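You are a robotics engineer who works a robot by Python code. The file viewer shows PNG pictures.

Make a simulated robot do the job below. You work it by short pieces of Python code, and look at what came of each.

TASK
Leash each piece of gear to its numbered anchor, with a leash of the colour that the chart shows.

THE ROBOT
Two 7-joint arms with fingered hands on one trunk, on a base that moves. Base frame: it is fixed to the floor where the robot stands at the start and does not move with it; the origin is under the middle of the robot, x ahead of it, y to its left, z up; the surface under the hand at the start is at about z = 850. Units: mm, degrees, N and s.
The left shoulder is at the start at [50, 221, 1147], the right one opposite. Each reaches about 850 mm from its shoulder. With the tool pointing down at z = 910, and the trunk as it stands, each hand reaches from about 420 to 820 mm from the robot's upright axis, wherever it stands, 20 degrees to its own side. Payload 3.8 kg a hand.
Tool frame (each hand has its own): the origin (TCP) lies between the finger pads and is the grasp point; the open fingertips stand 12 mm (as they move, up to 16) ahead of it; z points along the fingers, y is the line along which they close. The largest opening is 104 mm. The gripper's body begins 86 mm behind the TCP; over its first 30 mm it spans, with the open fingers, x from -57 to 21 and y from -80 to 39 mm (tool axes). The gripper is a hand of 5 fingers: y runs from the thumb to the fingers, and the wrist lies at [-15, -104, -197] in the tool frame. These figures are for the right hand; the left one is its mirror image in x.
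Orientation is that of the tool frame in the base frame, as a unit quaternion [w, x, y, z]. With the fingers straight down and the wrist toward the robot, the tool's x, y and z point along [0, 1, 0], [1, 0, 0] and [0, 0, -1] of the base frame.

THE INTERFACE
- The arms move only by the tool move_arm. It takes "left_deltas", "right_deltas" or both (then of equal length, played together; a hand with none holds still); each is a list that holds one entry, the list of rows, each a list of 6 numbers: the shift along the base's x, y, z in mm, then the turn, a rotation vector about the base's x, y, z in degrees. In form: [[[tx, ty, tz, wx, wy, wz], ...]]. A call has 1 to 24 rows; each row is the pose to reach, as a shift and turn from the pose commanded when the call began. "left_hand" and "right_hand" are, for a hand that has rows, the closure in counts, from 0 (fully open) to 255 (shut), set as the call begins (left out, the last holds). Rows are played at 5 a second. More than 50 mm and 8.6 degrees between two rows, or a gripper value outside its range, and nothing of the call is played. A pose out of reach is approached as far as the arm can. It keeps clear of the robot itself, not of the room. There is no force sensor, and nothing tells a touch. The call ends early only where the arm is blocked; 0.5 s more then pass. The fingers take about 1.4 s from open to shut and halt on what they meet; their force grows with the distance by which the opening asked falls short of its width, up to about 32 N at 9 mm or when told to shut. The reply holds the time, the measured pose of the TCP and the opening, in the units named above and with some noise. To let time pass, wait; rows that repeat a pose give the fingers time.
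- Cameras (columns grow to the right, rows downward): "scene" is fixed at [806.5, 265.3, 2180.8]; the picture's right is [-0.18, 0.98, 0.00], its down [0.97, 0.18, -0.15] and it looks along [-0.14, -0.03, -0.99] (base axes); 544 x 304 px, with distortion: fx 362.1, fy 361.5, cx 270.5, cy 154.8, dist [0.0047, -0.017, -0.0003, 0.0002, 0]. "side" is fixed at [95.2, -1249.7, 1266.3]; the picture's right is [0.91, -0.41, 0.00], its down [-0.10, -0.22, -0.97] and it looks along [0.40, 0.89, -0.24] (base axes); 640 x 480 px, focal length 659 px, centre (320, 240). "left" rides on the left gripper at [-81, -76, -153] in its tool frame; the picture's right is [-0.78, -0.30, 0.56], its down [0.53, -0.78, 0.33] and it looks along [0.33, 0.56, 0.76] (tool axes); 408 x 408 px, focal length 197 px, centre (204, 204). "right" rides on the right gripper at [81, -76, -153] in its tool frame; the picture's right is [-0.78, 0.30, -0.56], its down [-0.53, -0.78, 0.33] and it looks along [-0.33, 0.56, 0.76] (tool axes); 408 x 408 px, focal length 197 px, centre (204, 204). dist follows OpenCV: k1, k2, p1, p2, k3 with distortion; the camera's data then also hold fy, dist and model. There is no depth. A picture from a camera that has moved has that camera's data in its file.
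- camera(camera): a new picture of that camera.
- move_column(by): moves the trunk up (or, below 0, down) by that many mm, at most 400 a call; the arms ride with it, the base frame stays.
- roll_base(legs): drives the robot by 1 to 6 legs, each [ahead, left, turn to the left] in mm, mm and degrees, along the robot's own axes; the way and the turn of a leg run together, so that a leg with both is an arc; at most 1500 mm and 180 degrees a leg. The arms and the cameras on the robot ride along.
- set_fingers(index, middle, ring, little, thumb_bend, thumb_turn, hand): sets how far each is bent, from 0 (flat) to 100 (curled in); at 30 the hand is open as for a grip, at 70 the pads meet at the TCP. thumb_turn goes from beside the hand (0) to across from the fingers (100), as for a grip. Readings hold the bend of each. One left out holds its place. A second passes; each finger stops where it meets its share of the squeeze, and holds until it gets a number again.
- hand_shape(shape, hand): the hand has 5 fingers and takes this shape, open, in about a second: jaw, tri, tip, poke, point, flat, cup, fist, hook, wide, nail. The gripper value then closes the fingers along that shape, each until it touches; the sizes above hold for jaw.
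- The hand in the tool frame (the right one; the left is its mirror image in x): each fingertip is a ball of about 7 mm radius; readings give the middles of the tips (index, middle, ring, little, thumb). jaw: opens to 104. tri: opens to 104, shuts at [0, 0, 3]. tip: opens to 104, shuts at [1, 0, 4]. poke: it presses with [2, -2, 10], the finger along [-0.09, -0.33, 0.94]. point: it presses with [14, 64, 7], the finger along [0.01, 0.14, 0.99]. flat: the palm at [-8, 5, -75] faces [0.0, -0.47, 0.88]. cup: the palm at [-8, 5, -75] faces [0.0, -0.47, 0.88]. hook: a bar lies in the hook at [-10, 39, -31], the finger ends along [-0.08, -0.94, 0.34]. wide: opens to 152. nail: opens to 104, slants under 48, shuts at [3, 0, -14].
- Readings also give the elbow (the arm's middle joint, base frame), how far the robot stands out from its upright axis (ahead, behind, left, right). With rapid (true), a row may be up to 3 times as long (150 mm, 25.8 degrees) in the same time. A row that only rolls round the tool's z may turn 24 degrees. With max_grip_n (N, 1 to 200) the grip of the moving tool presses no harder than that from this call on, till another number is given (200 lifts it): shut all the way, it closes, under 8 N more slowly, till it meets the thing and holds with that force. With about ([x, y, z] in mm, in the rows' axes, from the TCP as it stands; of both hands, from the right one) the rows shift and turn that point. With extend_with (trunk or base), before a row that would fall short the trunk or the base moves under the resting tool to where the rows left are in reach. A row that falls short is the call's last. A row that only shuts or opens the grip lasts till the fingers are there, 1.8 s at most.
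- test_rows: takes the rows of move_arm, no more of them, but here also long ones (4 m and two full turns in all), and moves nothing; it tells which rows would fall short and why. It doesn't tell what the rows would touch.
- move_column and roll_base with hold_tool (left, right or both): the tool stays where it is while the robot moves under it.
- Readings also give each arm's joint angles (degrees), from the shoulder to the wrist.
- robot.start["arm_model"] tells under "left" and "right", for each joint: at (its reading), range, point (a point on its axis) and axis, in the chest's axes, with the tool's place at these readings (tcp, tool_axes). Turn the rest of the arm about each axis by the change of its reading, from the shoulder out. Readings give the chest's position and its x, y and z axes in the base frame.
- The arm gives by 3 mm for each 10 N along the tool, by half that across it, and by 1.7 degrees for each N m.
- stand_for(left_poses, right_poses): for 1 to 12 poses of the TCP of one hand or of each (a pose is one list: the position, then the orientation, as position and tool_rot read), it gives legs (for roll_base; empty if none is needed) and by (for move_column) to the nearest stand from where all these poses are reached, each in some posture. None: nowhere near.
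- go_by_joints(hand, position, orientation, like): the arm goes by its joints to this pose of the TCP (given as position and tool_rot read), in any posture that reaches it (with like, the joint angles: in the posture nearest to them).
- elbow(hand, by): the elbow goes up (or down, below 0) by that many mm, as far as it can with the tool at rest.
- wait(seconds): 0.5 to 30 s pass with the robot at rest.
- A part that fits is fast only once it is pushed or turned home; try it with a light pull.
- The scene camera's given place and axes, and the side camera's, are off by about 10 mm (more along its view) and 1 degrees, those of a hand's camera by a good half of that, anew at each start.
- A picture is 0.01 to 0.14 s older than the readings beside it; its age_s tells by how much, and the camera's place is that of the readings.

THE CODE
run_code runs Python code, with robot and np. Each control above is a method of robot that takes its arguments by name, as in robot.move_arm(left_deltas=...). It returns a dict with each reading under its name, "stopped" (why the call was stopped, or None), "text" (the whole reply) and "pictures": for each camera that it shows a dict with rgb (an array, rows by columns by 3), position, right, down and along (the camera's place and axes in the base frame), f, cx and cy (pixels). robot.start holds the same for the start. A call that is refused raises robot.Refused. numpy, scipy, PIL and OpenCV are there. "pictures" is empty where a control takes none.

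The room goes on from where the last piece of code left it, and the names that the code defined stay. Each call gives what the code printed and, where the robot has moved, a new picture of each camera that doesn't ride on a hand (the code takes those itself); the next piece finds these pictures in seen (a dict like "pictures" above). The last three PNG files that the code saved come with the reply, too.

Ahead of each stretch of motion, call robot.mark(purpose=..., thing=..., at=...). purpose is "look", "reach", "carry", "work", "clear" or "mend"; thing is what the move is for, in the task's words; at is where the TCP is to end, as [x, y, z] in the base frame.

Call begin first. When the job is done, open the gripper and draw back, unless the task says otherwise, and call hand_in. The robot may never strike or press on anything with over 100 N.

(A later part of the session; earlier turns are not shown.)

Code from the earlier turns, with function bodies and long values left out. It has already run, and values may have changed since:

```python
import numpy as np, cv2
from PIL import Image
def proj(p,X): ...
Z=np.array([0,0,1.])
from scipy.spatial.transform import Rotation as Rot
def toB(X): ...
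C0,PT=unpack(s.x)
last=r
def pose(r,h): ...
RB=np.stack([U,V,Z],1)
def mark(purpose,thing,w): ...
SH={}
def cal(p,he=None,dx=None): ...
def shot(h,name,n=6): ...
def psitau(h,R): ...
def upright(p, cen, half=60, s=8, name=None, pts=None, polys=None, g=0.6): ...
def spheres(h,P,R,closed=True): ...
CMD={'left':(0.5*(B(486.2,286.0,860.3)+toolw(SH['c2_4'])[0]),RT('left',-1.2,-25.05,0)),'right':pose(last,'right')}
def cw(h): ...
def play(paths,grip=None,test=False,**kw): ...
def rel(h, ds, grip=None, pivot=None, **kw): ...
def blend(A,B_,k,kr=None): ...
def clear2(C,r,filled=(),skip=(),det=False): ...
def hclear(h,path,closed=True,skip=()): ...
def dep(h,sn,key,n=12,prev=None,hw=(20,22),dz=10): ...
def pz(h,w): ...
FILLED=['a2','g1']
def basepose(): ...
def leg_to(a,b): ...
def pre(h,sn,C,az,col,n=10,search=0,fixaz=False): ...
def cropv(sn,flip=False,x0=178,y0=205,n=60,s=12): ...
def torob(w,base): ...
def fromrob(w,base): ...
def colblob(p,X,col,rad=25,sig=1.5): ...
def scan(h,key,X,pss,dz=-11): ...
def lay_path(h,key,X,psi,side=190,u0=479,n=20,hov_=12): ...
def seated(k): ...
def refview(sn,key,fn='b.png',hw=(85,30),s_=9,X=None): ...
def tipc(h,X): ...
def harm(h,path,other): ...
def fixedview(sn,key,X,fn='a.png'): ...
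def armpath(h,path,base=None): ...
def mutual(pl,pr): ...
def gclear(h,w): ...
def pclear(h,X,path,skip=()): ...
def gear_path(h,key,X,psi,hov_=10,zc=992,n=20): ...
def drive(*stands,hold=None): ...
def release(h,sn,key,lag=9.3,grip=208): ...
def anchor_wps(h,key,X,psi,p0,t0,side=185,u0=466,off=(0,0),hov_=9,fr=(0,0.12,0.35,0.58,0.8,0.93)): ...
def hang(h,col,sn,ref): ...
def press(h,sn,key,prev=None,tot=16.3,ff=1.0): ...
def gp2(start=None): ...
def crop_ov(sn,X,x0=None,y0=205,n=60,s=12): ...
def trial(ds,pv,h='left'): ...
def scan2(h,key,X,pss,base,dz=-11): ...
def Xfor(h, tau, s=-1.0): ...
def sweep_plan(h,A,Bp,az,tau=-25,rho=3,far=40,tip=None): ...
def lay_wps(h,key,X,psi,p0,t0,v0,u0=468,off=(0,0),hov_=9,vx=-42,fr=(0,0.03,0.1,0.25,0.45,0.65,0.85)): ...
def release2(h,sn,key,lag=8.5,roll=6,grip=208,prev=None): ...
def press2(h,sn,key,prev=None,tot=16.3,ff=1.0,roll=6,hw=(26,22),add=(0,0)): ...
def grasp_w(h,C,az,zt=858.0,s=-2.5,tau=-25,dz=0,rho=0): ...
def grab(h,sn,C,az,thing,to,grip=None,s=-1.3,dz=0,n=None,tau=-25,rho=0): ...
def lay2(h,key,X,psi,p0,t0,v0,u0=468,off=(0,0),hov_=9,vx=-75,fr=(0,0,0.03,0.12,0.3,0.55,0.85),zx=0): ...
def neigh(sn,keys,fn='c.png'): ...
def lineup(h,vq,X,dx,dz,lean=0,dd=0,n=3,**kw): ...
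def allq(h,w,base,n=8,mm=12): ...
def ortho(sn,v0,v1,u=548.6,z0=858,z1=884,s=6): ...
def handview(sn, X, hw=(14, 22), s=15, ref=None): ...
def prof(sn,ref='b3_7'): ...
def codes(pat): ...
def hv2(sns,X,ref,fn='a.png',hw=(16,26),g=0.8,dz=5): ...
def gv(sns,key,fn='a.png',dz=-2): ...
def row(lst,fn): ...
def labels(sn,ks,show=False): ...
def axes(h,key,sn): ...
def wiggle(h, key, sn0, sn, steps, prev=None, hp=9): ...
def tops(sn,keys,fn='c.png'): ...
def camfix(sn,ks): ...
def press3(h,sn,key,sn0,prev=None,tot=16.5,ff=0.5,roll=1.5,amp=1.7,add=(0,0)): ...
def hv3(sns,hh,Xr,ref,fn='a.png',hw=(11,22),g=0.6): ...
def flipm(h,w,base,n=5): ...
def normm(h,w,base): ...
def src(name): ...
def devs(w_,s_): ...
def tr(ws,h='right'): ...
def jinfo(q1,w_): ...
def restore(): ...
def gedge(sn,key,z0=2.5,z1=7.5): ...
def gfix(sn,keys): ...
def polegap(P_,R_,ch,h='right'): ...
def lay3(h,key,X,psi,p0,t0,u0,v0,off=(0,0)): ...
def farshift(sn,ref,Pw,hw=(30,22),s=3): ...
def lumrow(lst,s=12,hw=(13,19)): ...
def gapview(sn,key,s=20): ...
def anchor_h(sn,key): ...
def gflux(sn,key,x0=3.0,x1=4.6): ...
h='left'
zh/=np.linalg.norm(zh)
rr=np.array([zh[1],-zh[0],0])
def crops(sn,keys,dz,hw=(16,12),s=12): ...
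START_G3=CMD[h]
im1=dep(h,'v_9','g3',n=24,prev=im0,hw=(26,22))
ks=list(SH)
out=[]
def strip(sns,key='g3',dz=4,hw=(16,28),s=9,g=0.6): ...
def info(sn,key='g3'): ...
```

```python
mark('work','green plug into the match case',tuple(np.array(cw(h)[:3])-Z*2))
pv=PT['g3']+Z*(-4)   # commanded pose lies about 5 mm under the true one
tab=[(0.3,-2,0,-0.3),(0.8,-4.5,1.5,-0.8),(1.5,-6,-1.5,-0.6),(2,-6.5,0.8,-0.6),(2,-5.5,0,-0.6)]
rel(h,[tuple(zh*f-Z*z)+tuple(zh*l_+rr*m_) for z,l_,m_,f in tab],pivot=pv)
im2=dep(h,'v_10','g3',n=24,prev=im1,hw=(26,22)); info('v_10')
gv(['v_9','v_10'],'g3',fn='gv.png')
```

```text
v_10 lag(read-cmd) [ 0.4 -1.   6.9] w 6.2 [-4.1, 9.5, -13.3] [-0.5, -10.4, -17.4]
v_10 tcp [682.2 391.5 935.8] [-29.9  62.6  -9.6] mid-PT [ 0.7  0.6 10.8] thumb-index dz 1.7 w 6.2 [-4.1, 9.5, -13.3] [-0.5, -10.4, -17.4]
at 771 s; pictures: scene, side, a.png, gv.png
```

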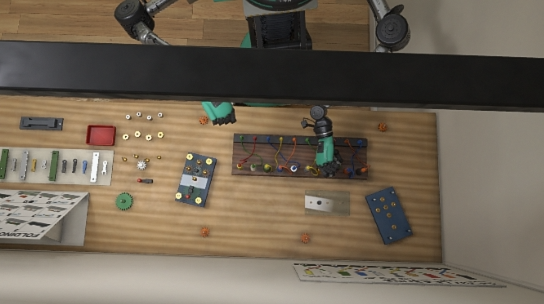

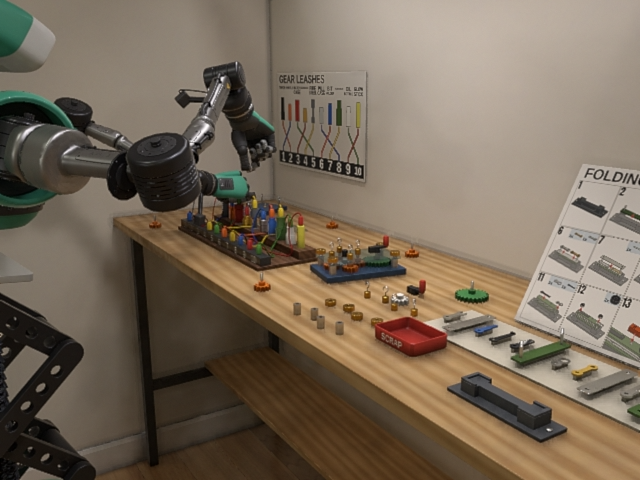

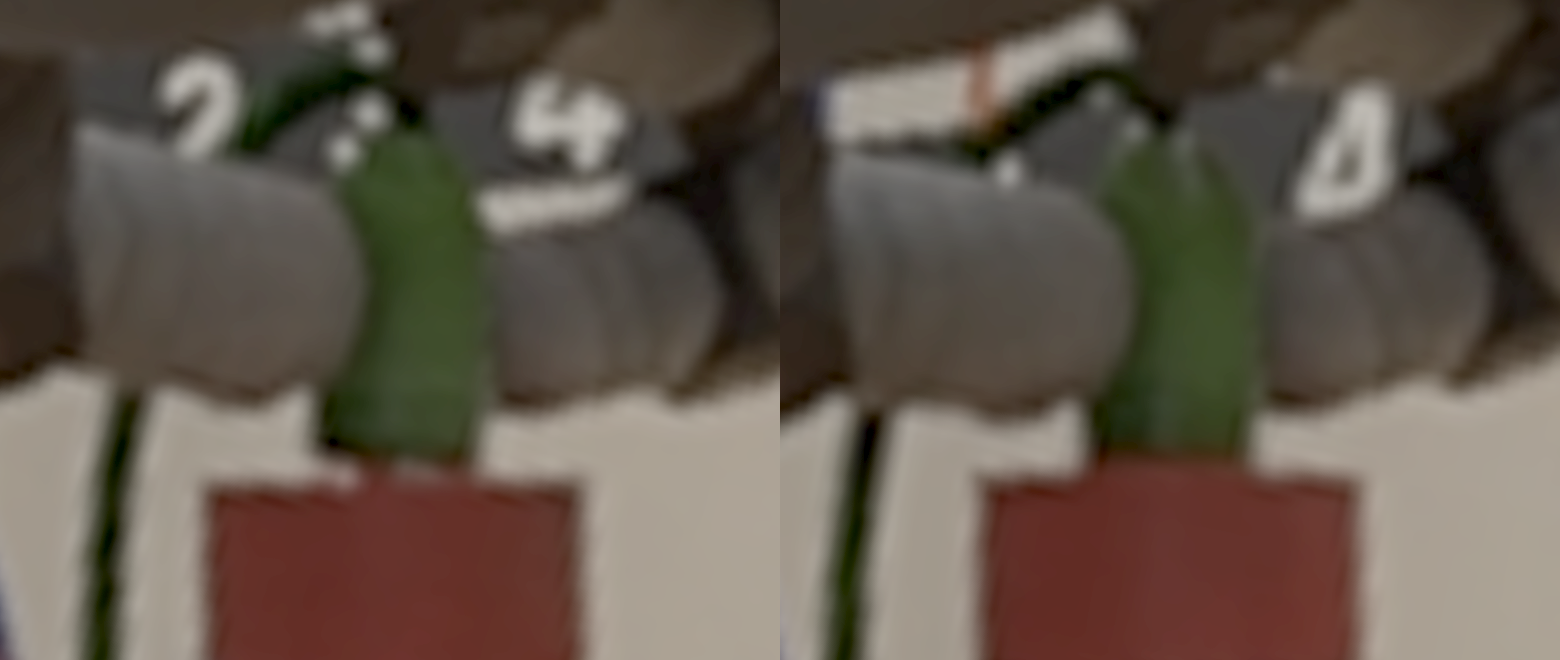

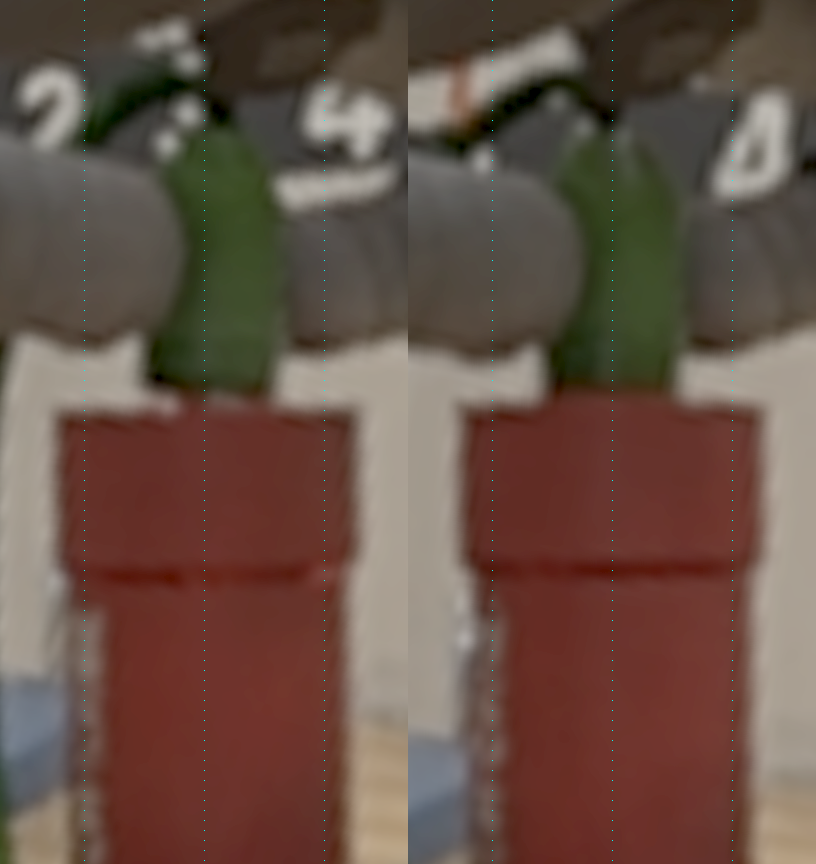

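```python
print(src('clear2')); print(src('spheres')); print(FILLED)
def about(PR,pv,rv,dv=(0,0,0)):
    dR=Rot.from_rotvec(np.radians(RB@np.array(rv,float))).as_matrix(); return (pv+dR@(PR[0]-pv)+RB@np.array(dv,float),dR@PR[1])
N0=about(START_G3,PT['g3'],zh*-3,(0,0,-0.7))
for an in [0,5,10,15,20]:
    PR=about(N0,PT['g3'],(0,0,an)); print(an,np.round(psitau('left',PR[1]),1),hclear('left',[PR],skip=('g3',)))
Image.fromarray(strip(['c2_7','b2_3','g2_2','v_2','v_10'],dz=-25,hw=(16,32),s=9)).save('s1.png')
```

```text
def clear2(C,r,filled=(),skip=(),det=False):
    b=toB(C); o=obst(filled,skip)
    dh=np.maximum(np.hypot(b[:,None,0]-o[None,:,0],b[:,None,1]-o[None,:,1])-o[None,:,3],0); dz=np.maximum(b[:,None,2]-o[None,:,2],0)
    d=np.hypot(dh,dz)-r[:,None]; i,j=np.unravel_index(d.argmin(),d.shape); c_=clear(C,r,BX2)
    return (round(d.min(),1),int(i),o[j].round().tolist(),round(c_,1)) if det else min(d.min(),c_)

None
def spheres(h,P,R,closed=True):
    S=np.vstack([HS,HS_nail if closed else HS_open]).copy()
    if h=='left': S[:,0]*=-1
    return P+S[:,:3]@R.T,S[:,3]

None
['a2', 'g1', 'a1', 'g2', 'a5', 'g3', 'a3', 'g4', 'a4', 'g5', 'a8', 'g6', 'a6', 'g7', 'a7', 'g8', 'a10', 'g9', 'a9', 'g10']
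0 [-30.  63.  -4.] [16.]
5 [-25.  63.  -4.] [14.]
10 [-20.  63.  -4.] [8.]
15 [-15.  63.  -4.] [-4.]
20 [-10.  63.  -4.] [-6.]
at 771 s; pictures: s1.png
```

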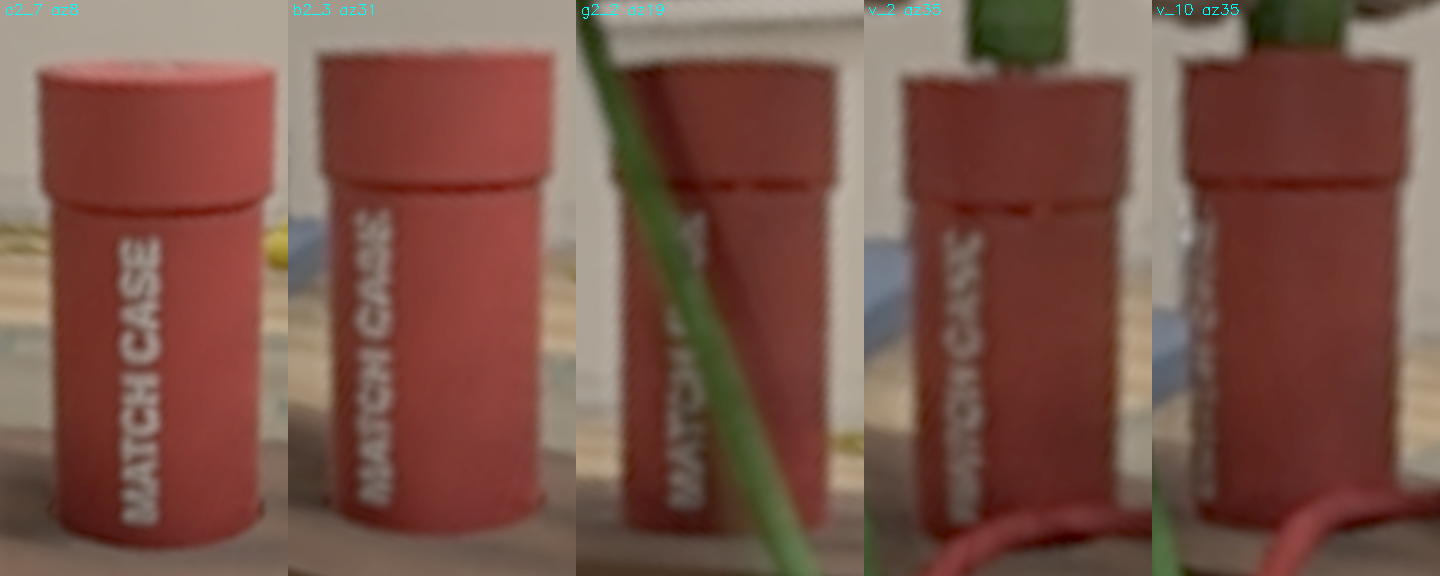

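```python
PRESSED=CMD[h]
L1=about(N0,PT['g3'],(0,0,8),(0,0,3.2))
print(clear2(*spheres(h,*L1),FILLED,('g3',),det=True))
path=[blend(PRESSED,N0,0.5,0.5),about(N0,PT['g3'],(0,0,1)),about(N0,PT['g3'],(0,0,4.5),(0,0,1.8)),L1]
assert play({h:path},test=True)
mark('work','green plug in the match case, light pull',tuple(toB(L1[0])))
play({h:path})
im3=dep(h,'v_11','g3',n=24,prev=im2,hw=(26,22)); info('v_11')
Image.fromarray(strip(['v_2','v_8','v_10','v_11'],dz=-14,hw=(18,44),s=10)).save('s1.png')
```

```text
(np.float64(12.5), 2, [673.0, 283.0, 970.0, 3.0], np.float64(34.2))
4 rows: every row is in reach
v_11 lag(read-cmd) [-0.3  0.6 -0.7] w 6.1 [-3.9, 7.4, -15.6] [-3.2, -11.4, -16.3]
v_11 tcp [679.6 392.9 940.9] [-21.8  63.1  -3.9] mid-PT [-1.4  0.4 14.9] thumb-index dz -0.4 w 6.1 [-3.9, 7.4, -15.6] [-3.2, -11.4, -16.3]
at 772 s; pictures: scene, side, a.png, s1.png
```

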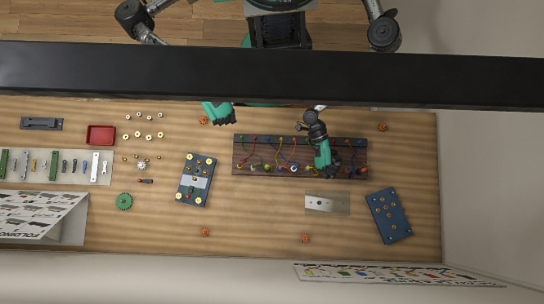

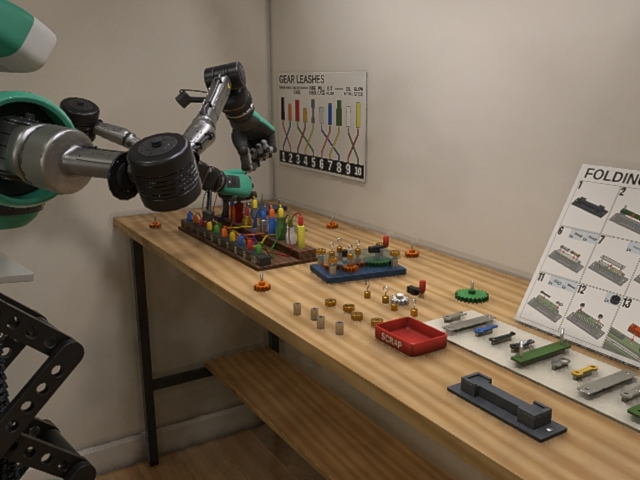

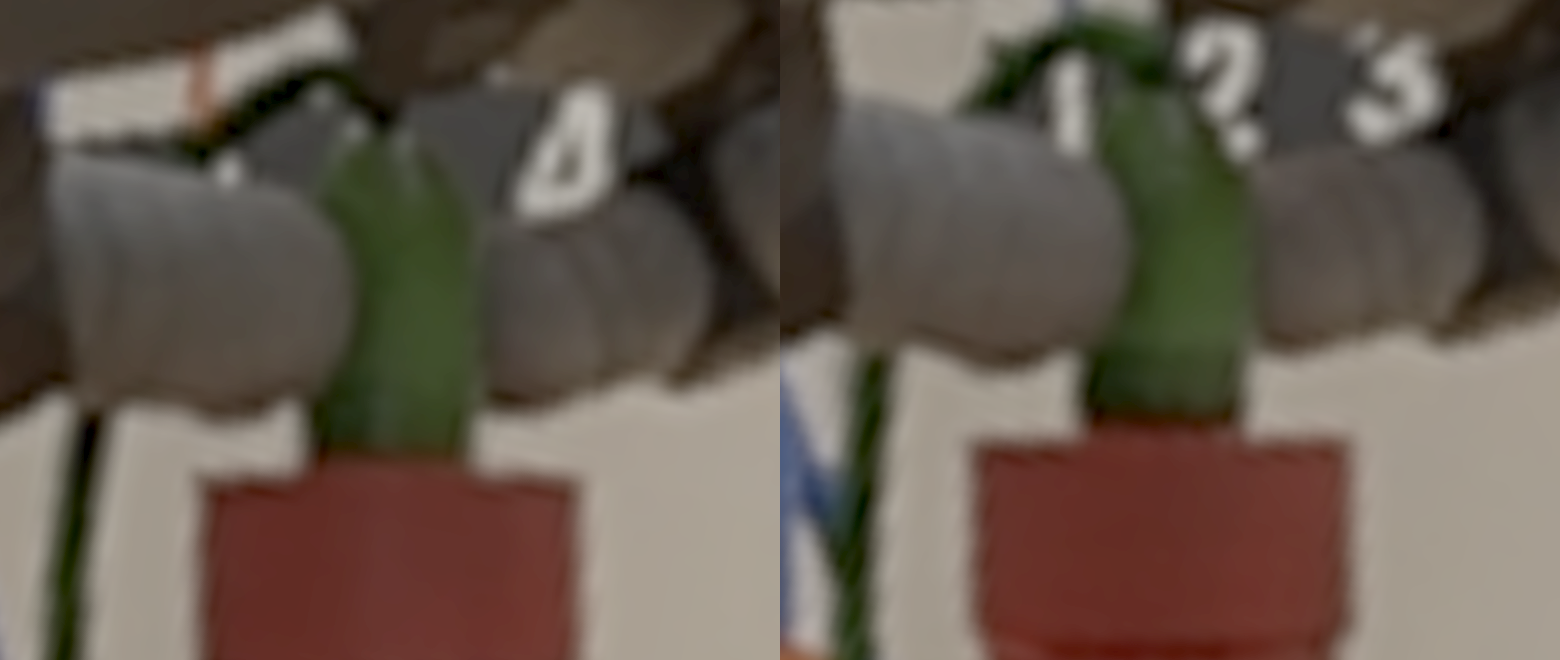

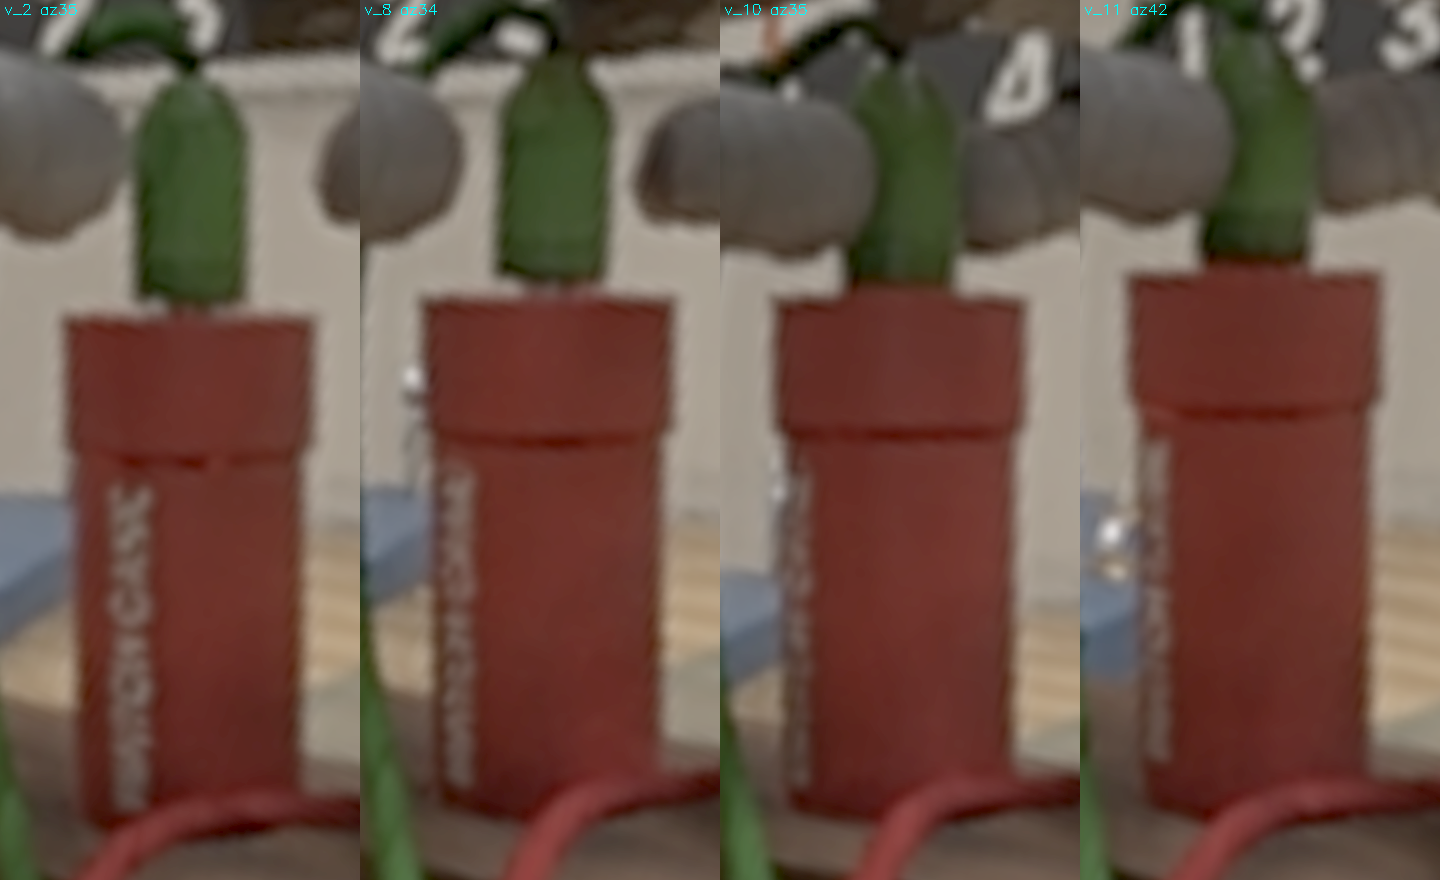

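```python
a2_,r2_=axes(h,'g3','v_11'); zh2=toB(L1[1][:,2])*[1,1,0]; zh2/=np.linalg.norm(zh2)
N1=about(L1,PT['g3'],(0,0,0),a2_*1.0-Z*2.8)
Pz=about(N1,PT['g3'],zh2*-1.5,zh2*0.7-Z*4.0)
mark('work','match case, set down with its plug',tuple(toB(N1[0])))
play({h:[N1,Pz,Pz,about(N1,PT['g3'],(0,0,0),-Z*0.6)]})
mark('clear','green plug in the match case',tuple(toB(N1[0])))
rel(h,[(0,0,0)],grip=206)
im4=dep(h,'v_12','g3',n=32,prev=im3,hw=(26,22)); info('v_12')
Image.fromarray(strip(['v_2','v_8','v_11','v_12'],dz=-14,hw=(18,44),s=10)).save('s1.png')
q=cal(SH['v_12']); print(toB(q['position']))
Image.fromarray(np.hstack([upright(q,PT[k]+Z*9,(14,20),18,None,None,None,g=0.7)[0] for k in ['g1','g3','g5']])).save('row2.png')
```

```text
v_12 lag(read-cmd) [-0.   0.5  0.5] w 20.9 [-2.0, 18.4, -13.2] [-3.6, -18.4, -14.7]
v_12 tcp [680.6 393.9 938.4] [-21.9  62.9  -4.1] mid-PT [ 2.2  2.6 12.3] thumb-index dz -3.4 w 20.9 [-2.0, 18.4, -13.2] [-3.6, -18.4, -14.7]
[543.48 261.07 931.18]
at 774 s; pictures: scene, side, a.png, s1.png, row2.png
```

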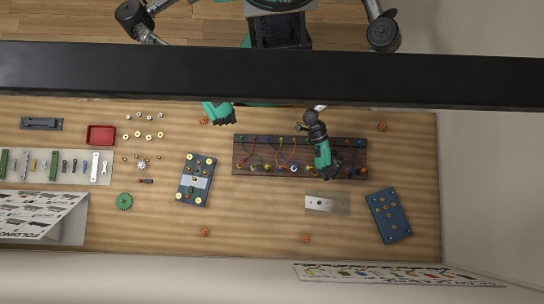

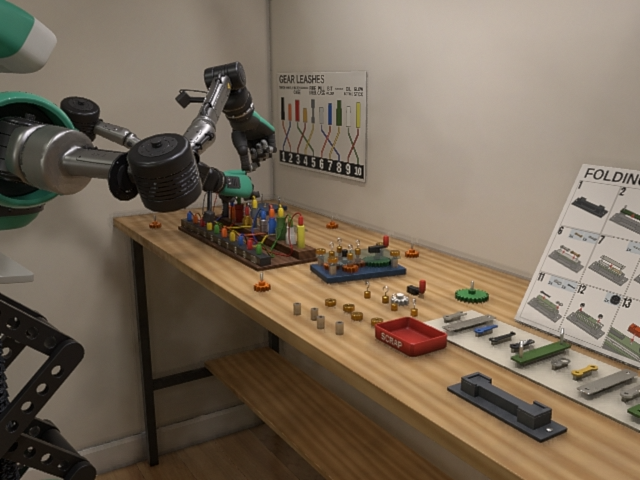

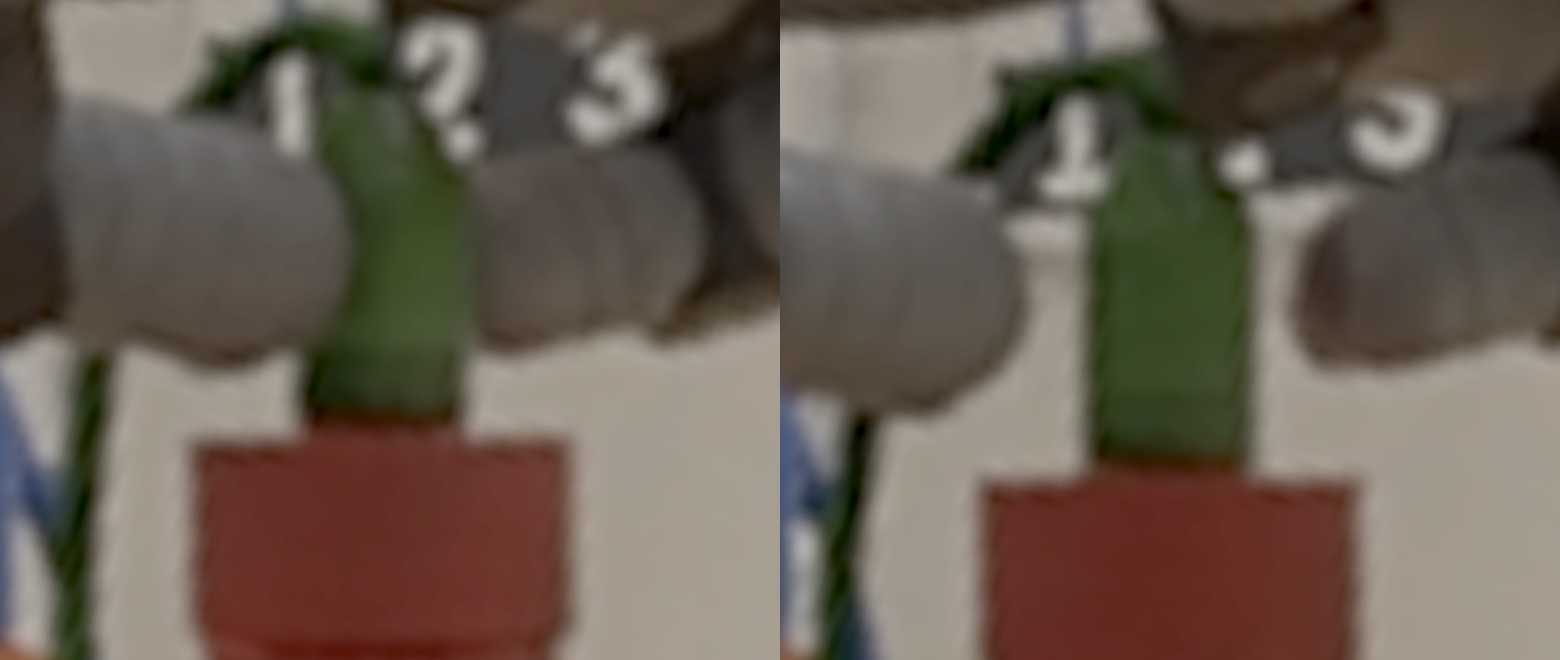

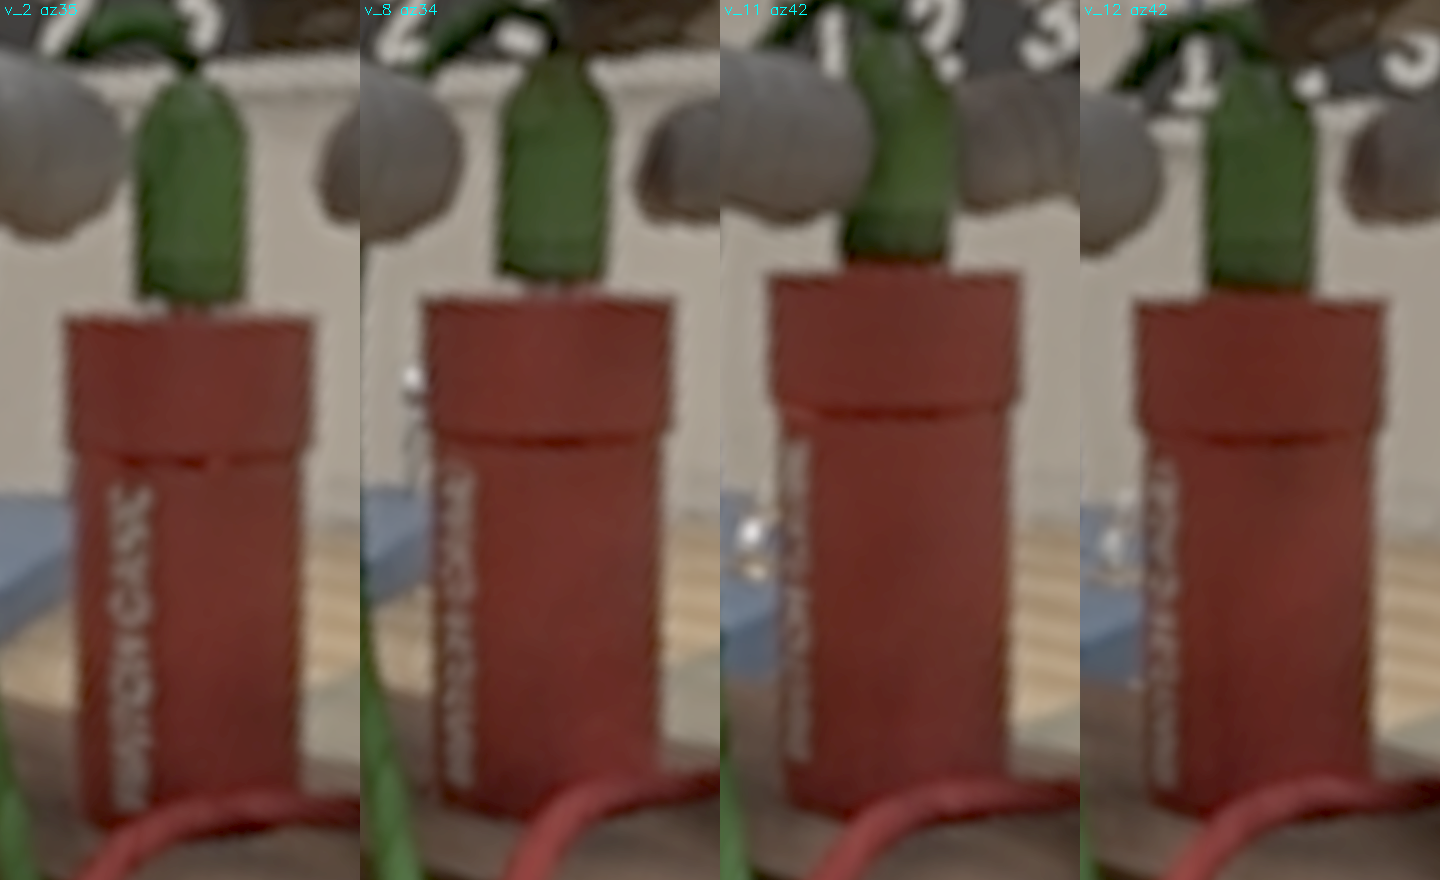

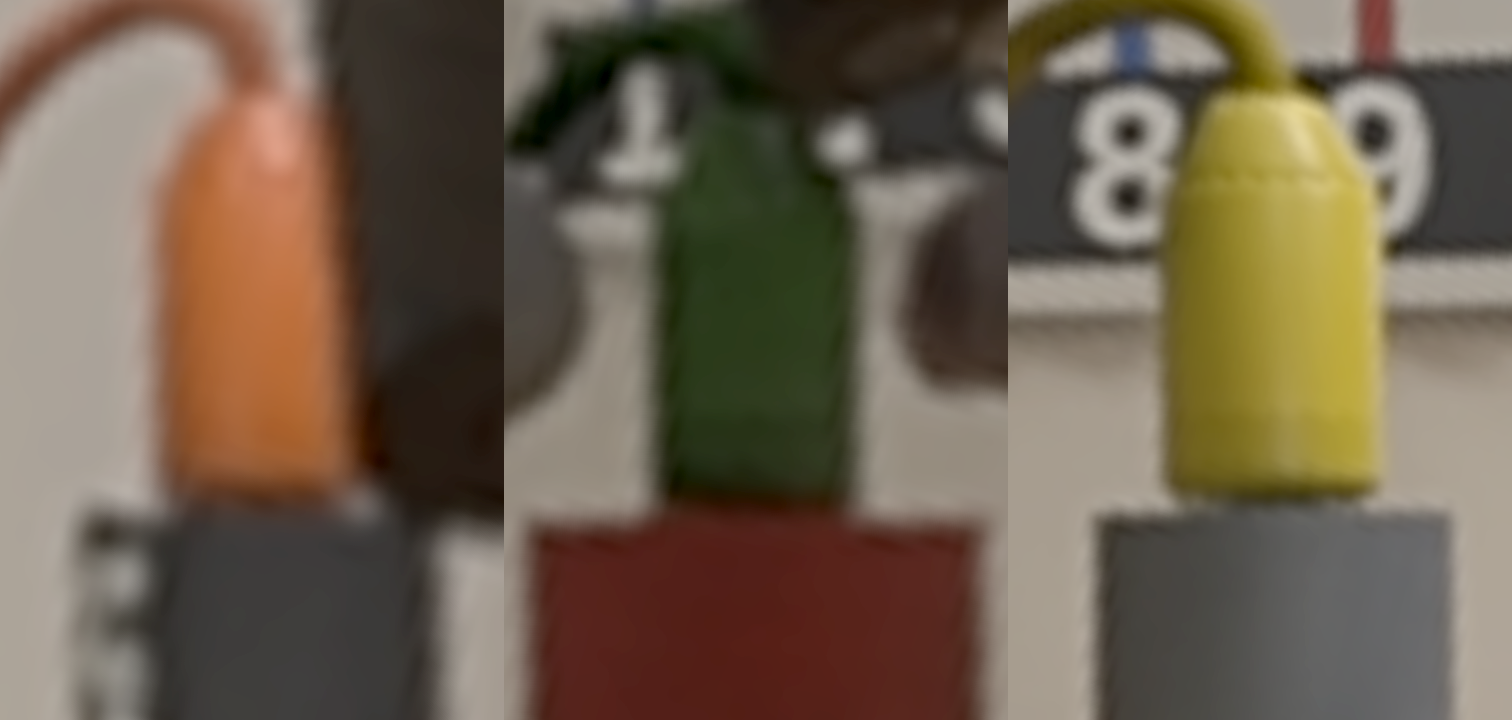

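```python
p=shot(h,'v_13',64)
def rawcrop(sn,key,dz=6,hw=22,s=11):
    q=cal(SH[sn]); x,y=proj(q,PT[key]+Z*dz); x=int(round(x)); y=int(round(y))
    c=np.clip(SH[sn]['rgb'][y-hw:y+hw,x-hw:x+hw].astype(float),0,255)
    c=np.rot90(c,-1)
    c=(255*(c/200).clip(0,1)**0.8).astype(np.uint8)
    im=cv2.resize(c,None,fx=s,fy=s,interpolation=cv2.INTER_NEAREST); cv2.putText(im,sn+' '+key,(4,16),0,0.6,(0,255,255),1); return im
Image.fromarray(np.vstack([np.hstack([rawcrop(s_,'g3') for s_ in ['v_2','v_8','v_13']]),np.hstack([rawcrop(s_,'g5') for s_ in ['v_2','v_8','v_13']])])).save('raw.png')
print(SH['v_13']['rgb'].dtype)
```

```text
uint8
at 774 s; pictures: raw.png
```

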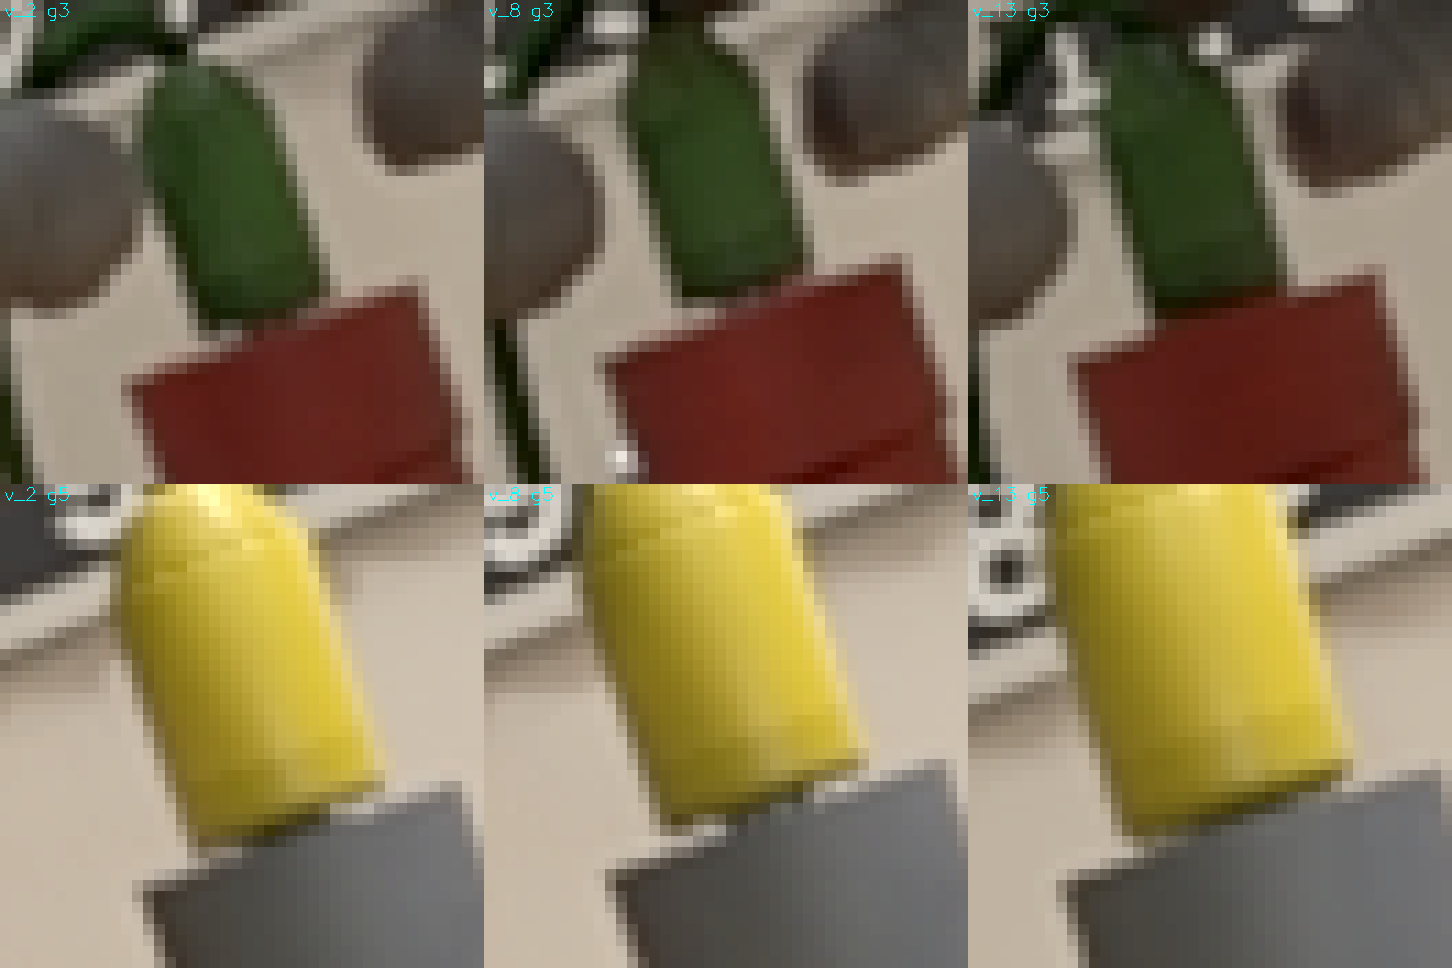

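```python
T_in={}
ks=[k for k in SH if 'read' in SH[k] and SH[k].get('hand') in ('left','right')]
print(' '.join('%s:%.0f'%(k,SH[k]['read']['time']) for k in ks if SH[k]['read']['time']>85))
```

```text
pl4:86 pl5:86 pl6:88 pl7:89 pl8:90 c2_2:94 c2_3:97 c2_4:98 c2_5:102 c2_6:106 c2_7:107 c2_8:108 c2_9:109 c2_10:110 c2_11:111 c2_12:111 c2_13:112 c2_14:113 c2_15:114 c2_16:117 b1_0:124 b1_1:126 b1_2:131 b1_3:134 b1_4:142 b1_4l:142 b1_5:151 b1_5l:151 b1_6:153 b1_7:154 b1_8:158 b1_9:159 b1_10:164 b1_11:165 b1_12:168 b1_13:174 b1_14:175 b1_15:176 b1_16:177 b1_17:178 b1_18:180 b2_0:185 b2_1:189 b2_2:193 b2_3:198 b2_4:199 b2_5:200 b2_6:201 b2_7:202 b2_8:204 b2_9:206 g1_0:214 g1_1:218 tmp:734 g1_2:223 g1_3:230 g1_4:232 g1_5:233 g1_6:235 g2_0:239 g2_1:243 g2_2:247 g2_3:249 g2_4:250 g2_5:251 g2_6:252 g2_7:254 g2_8:257 g2_9:258 g2_10:259 g2_11:260 g2_12:262 g2_13:264 r1_0:271 r1_1:273 r1_2:276 r1_3:278 r1_4:280 r1_5:285 r1_6:292 r1_7:300 r1_7l:300 r1_8:301 r1_9:303 r1_10:305 r2_0:311 r2_1:315 r2_2:320 r2_3:321 r2_4:322 r2_5:324 r2_6:324 r2_7:327 y1_0:333 y1_1:339 y1_2:342 y1_3:346 y1_4:353 y1_5:361 y1_6:362 y1_7:364 y1_8:365 y1_9:368 y1_10:369 y2_0:374 y2_1:377 y2_2:382 y2_3:383 y2_4:385 y2_5:387 b3_0:395 b3_1:404 b3_2:408 b3_3:416 b3_4:423 b3_5:426 b3_5l:426 b3_6:428 b3_7:439 b3_8:441 b3_9:441 b3_10:442 b3_11:442 b3_12:443 b3_13:445 b3_14:447 b4_0:453 b4_1:456 b4_2:461 b4_3:462 b4_4:464 b4_5:465 b4_6a:466 b4_6:467 b4_7:468 b4_8:470 b4_9:472 b4_10:473 b4_11:474 b4_12:476 b4_13:477 b4_14:479 b4_15:480 b4_16:481 b4_17:482 b4_18:484 b4_19:486 o1_0:493 o1_1:505 o1_2:510 o1_3:517 o1_4:530 o1_5:531 o1_6:533 o1_7:534 o1_8:536 o1_9:538 o1_10:539 o1_11:541 o1_12:544 o2_0:549 o2_1:553 o2_2:557 o2_3:559 o2_4:562 o2_5:563 o2_6:565 y3_0:569 y3_1:574 y3_2:578 y3_3:583 y3_4:593 y3_5:601 y3_6:610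 y3_7:611 y3_8:613 y3_9:615 y4_0:620 y4_1:624 y4_2:628 y4_3:629 y4_4:630 y4_5:632 y4_6:635 g3_0:641 g3_1:646 g3_2:650 g3_3:658 g3_4:667 g3_5:668 g3_6:670 g3_7:672 g4_0:678 g4_1:682 g4_2:687 g4_3:688 g4_3b:688 g4_4:688 g4_5:689 g4_6:692 g4_7:694 r3_0:702 r3_1:707 r3_2:711 r3_3:718 r3_4:727 r3_4L:727 r3_5:728 r3_6:730 r3_7:732 r3_8:734 r4_0:739 r4_1:742 r4_2:747 r4_3:748 r4_4:750 r4_5:753 v_0:758 v_1:760 v_2:761 v_3:764 v_4:765 v_5:765 v_6:765 v_7:766 v_8:766 v_8b:768 v_9:769 v_10:770 v_11:772 v_12:774 v_13:774
at 774 s; pictures: none, as the robot has not moved
```

```python
T_in=dict(a2=90,g1=116,a1=179,g2=203,a5=234,g3=261,a3=304,g4=326,a4=367,g5=386,a8=446,g6=485,a6=543,g7=564,a7=614,g8=634,a10=671,g9=693,a9=733,g10=752)
CAND={}
for key,t0 in T_in.items():
    out=[]
    for k in ks:
        p=SH[k]
        if p['read']['time']<t0 or k=='tmp': continue
        q=cal(p); d_=PT[key]-q['position']; D=np.linalg.norm(d_)
        if d_@q['along']<=0: continue
        x,y=proj(q,PT[key]); el=np.degrees(np.arcsin(-d_[2]/D)); ppm=197*D/(d_@q['along'])/(d_@q['along'])
        if 12<x<396 and 12<y<396 and abs(el)<3.5 and ppm>0.65: out.append((k,round(el,1),round(D),round(ppm,2)))
    CAND[key]=sorted(out,key=lambda o:abs(o[1])*0.3-o[3]); print(key,[(a,float(b),c,float(d)) for a,b,c,d in CAND[key][:8]])
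```

```text
a2 [('y1_6', 1.5, 174, 1.98), ('b1_15', -0.2, 169, 1.41), ('y1_9', -2.3, 173, 1.99), ('b1_14', 0.6, 171, 1.42), ('b1_16', -0.9, 169, 1.42), ('y3_6', -0.1, 329, 0.92), ('r1_7', -0.7, 196, 1.02), ('b1_18', -2.2, 170, 1.42)]
g1 [('c2_16', -0.3, 179, 1.13), ('v_8', 0.0, 244, 1.03), ('v_8b', 0.0, 244, 1.03), ('v_7', 0.1, 246, 1.02), ('v_2', 0.1, 250, 1.01), ('v_4', 0.2, 250, 1.01), ('v_5', 0.2, 250, 1.01), ('v_6', 0.2, 250, 1.01)]
a1 [('y3_6', -0.1, 371, 0.9), ('r3_6', -0.3, 459, 0.85), ('r3_5', -0.3, 460, 0.84), ('r1_7', -0.6, 229, 0.92), ('b1_18', -2.2, 172, 1.18), ('r3_8', -1.5, 460, 0.84), ('b3_4', 1.4, 425, 0.78), ('b3_5', 1.4, 425, 0.78)]
g2 [('r2_5', -0.1, 254, 0.98), ('r2_6', 1.0, 253, 0.99), ('g2_2', -1.7, 195, 1.19), ('o2_5', 0.4, 390, 0.74), ('v_10', 1.6, 207, 1.08), ('o2_4', 0.6, 391, 0.73), ('r2_7', 1.6, 255, 0.98), ('y2_4', 1.9, 283, 1.04)]
a5 [('r1_7', -0.8, 155, 2.36), ('b3_10', -0.1, 231, 1.12), ('b3_11', -0.1, 231, 1.12), ('b3_8', 0.2, 229, 1.13), ('b3_9', 0.2, 229, 1.13), ('b3_12', -0.4, 231, 1.1), ('o1_10', -0.9, 189, 1.24), ('o1_5', 1.0, 190, 1.24)]
g3 [('v_9', -0.1, 175, 1.15), ('v_12', 0.4, 175, 1.15), ('v_13', 0.4, 175, 1.15), ('b4_9', 0.0, 296, 0.91), ('b4_5', -0.2, 296, 0.91), ('b4_6', -0.2, 297, 0.91), ('b4_10', -0.2, 296, 0.9), ('b4_7', -0.3, 296, 0.91)]
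a3 [('o1_10', -0.7, 239, 1.68), ('o1_5', 0.8, 241, 1.68), ('o1_9', -1.0, 240, 1.67), ('o1_12', -1.3, 240, 1.68), ('b3_10', -0.1, 303, 1.21), ('b3_11', -0.1, 303, 1.21), ('b3_8', 0.2, 301, 1.23), ('b3_9', 0.2, 301, 1.23)]
g4 [('o1_4', -1.9, 309, 0.78), ('y1_5', -2.0, 286, 0.75), ('o2_5', 2.5, 301, 0.84), ('o2_4', 2.8, 301, 0.84), ('g4_6', 2.5, 391, 0.75), ('b3_7', -2.4, 346, 0.68), ('r4_4', 2.9, 425, 0.8), ('o2_6', 3.2, 301, 0.84)]
a4 [('o1_10', -0.8, 210, 1.42), ('o1_5', 0.9, 212, 1.42), ('b3_10', -0.1, 265, 1.16), ('b3_11', -0.1, 265, 1.16), ('b3_8', 0.2, 263, 1.18), ('b3_9', 0.2, 263, 1.18), ('o1_9', -1.1, 211, 1.42), ('b3_12', -0.3, 265, 1.15)]
g5 [('v_11', -0.3, 132, 1.8), ('v_12', -1.2, 131, 1.82), ('v_13', -1.2, 131, 1.82), ('v_8', 0.7, 145, 1.64), ('v_8b', 0.7, 145, 1.64), ('v_7', 0.8, 145, 1.61), ('v_2', 0.9, 148, 1.56), ('v_3', 1.0, 149, 1.56)]
a8 [('y3_6', -0.3, 166, 1.47), ('o1_10', -0.8, 196, 1.15), ('o1_5', 1.0, 195, 1.15), ('r3_6', -0.8, 189, 1.05), ('r3_5', -0.8, 192, 1.04), ('o1_9', -1.2, 196, 1.14), ('o1_12', -1.6, 196, 1.15), ('g3_5', -1.2, 213, 1.01)]
g6 [('o2_5', 1.9, 217, 1.0), ('o2_4', 2.3, 218, 1.0), ('g4_6', 2.1, 301, 0.85), ('o2_6', 2.9, 217, 1.0), ('r4_4', 2.6, 336, 0.88), ('g4_7', 2.7, 303, 0.85), ('r4_5', 3.0, 338, 0.87), ('o1_4', -3.3, 289, 0.69)]
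a6 [('y3_6', -0.2, 190, 1.06), ('r3_6', -0.6, 250, 0.95), ('r3_5', -0.6, 252, 0.94), ('g3_5', -0.9, 282, 0.99), ('o1_12', -1.7, 179, 1.13), ('g3_4', 1.3, 282, 1.0), ('r3_4', 1.6, 250, 0.97), ('g3_7', -2.8, 281, 0.99)]
g7 [('r4_4', 0.1, 292, 0.92), ('g4_7', -0.1, 260, 0.91), ('o2_6', -1.2, 180, 1.12), ('r4_5', 0.6, 294, 0.91), ('y4_5', 1.0, 216, 1.02), ('g4_6', -0.9, 259, 0.92), ('y4_6', 1.7, 218, 1.01), ('g4_3', 2.1, 259, 0.92)]
a7 [('r3_6', -0.7, 216, 0.99), ('r3_5', -0.7, 219, 0.97), ('g3_5', -1.1, 245, 1.0), ('g3_4', 1.5, 245, 1.01), ('r3_4', 1.9, 216, 1.0), ('g3_7', -3.2, 245, 1.0), ('r3_8', -3.2, 218, 0.98)]
g8 [('g4_3', -0.0, 218, 1.01), ('g4_3b', -0.0, 218, 1.01), ('g4_5', -0.0, 219, 1.0), ('g4_4', 0.3, 218, 1.0), ('y4_6', -0.9, 183, 1.11), ('r4_3', 0.7, 253, 0.96), ('r4_5', -1.5, 253, 0.96), ('r4_4', -2.1, 251, 0.97)]
a10 [('r3_6', -0.9, 166, 1.47), ('r3_5', -0.9, 169, 1.44), ('r3_4', 2.5, 164, 1.48)]
g9 [('g4_7', 1.9, 183, 1.11), ('r4_4', 1.8, 213, 1.03), ('r4_5', 2.5, 215, 1.02)]
a9 []
g10 [('r4_5', -0.9, 182, 1.11)]
at 774 s; pictures: none, as the robot has not moved
```

```python
def tile(sn,key,dz=3,hw=(12,9),s=15,g=0.7):
    q=cal(SH[sn]); i_=upright(q,PT[key]+Z*dz,hw,s,None,None,None,g=g)[0].copy(); d_=PT[key]-q['position']
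    cv2.putText(i_,'%s %s el%.1f'%(key,sn,np.degrees(np.arcsin(-d_[2]/np.linalg.norm(d_)))),(4,14),0,0.5,(0,255,255),1); return i_
def sheet(L,fn,nc=4,**kw):
    T=[tile(s_,k,**kw) for k,s_ in L]
    while len(T)%nc: T.append(np.zeros_like(T[0]))
    Image.fromarray(np.vstack([np.hstack(T[i:i+nc]) for i in range(0,len(T),nc)])).save(fn)
sheet([('a1','y3_6'),('a1','r1_7'),('a2','y1_6'),('a2','b1_15'),('a3','o1_10'),('a3','o1_5'),('a4','o1_10'),('a4','b3_8'),('a5','r1_7'),('a5','b3_8'),('a6','y3_6'),('a6','r3_6'),('a7','r3_6'),('a8','y3_6'),('a10','r3_6'),('a10','r3_5')],'an.png')
sheet([('g1','c2_16'),('g1','v_8'),('g2','r2_5'),('g2','v_10'),('g3','b4_9'),('g3','v_13'),('g4','o1_4'),('g4','o2_5'),('g5','v_11'),('g6','o2_5'),('g7','r4_4'),('g7','o2_6'),('g8','g4_3'),('g8','y4_6'),('g9','g4_7'),('g10','r4_5')],'ge.png')
```

```text
at 774 s; pictures: an.png, ge.png
```

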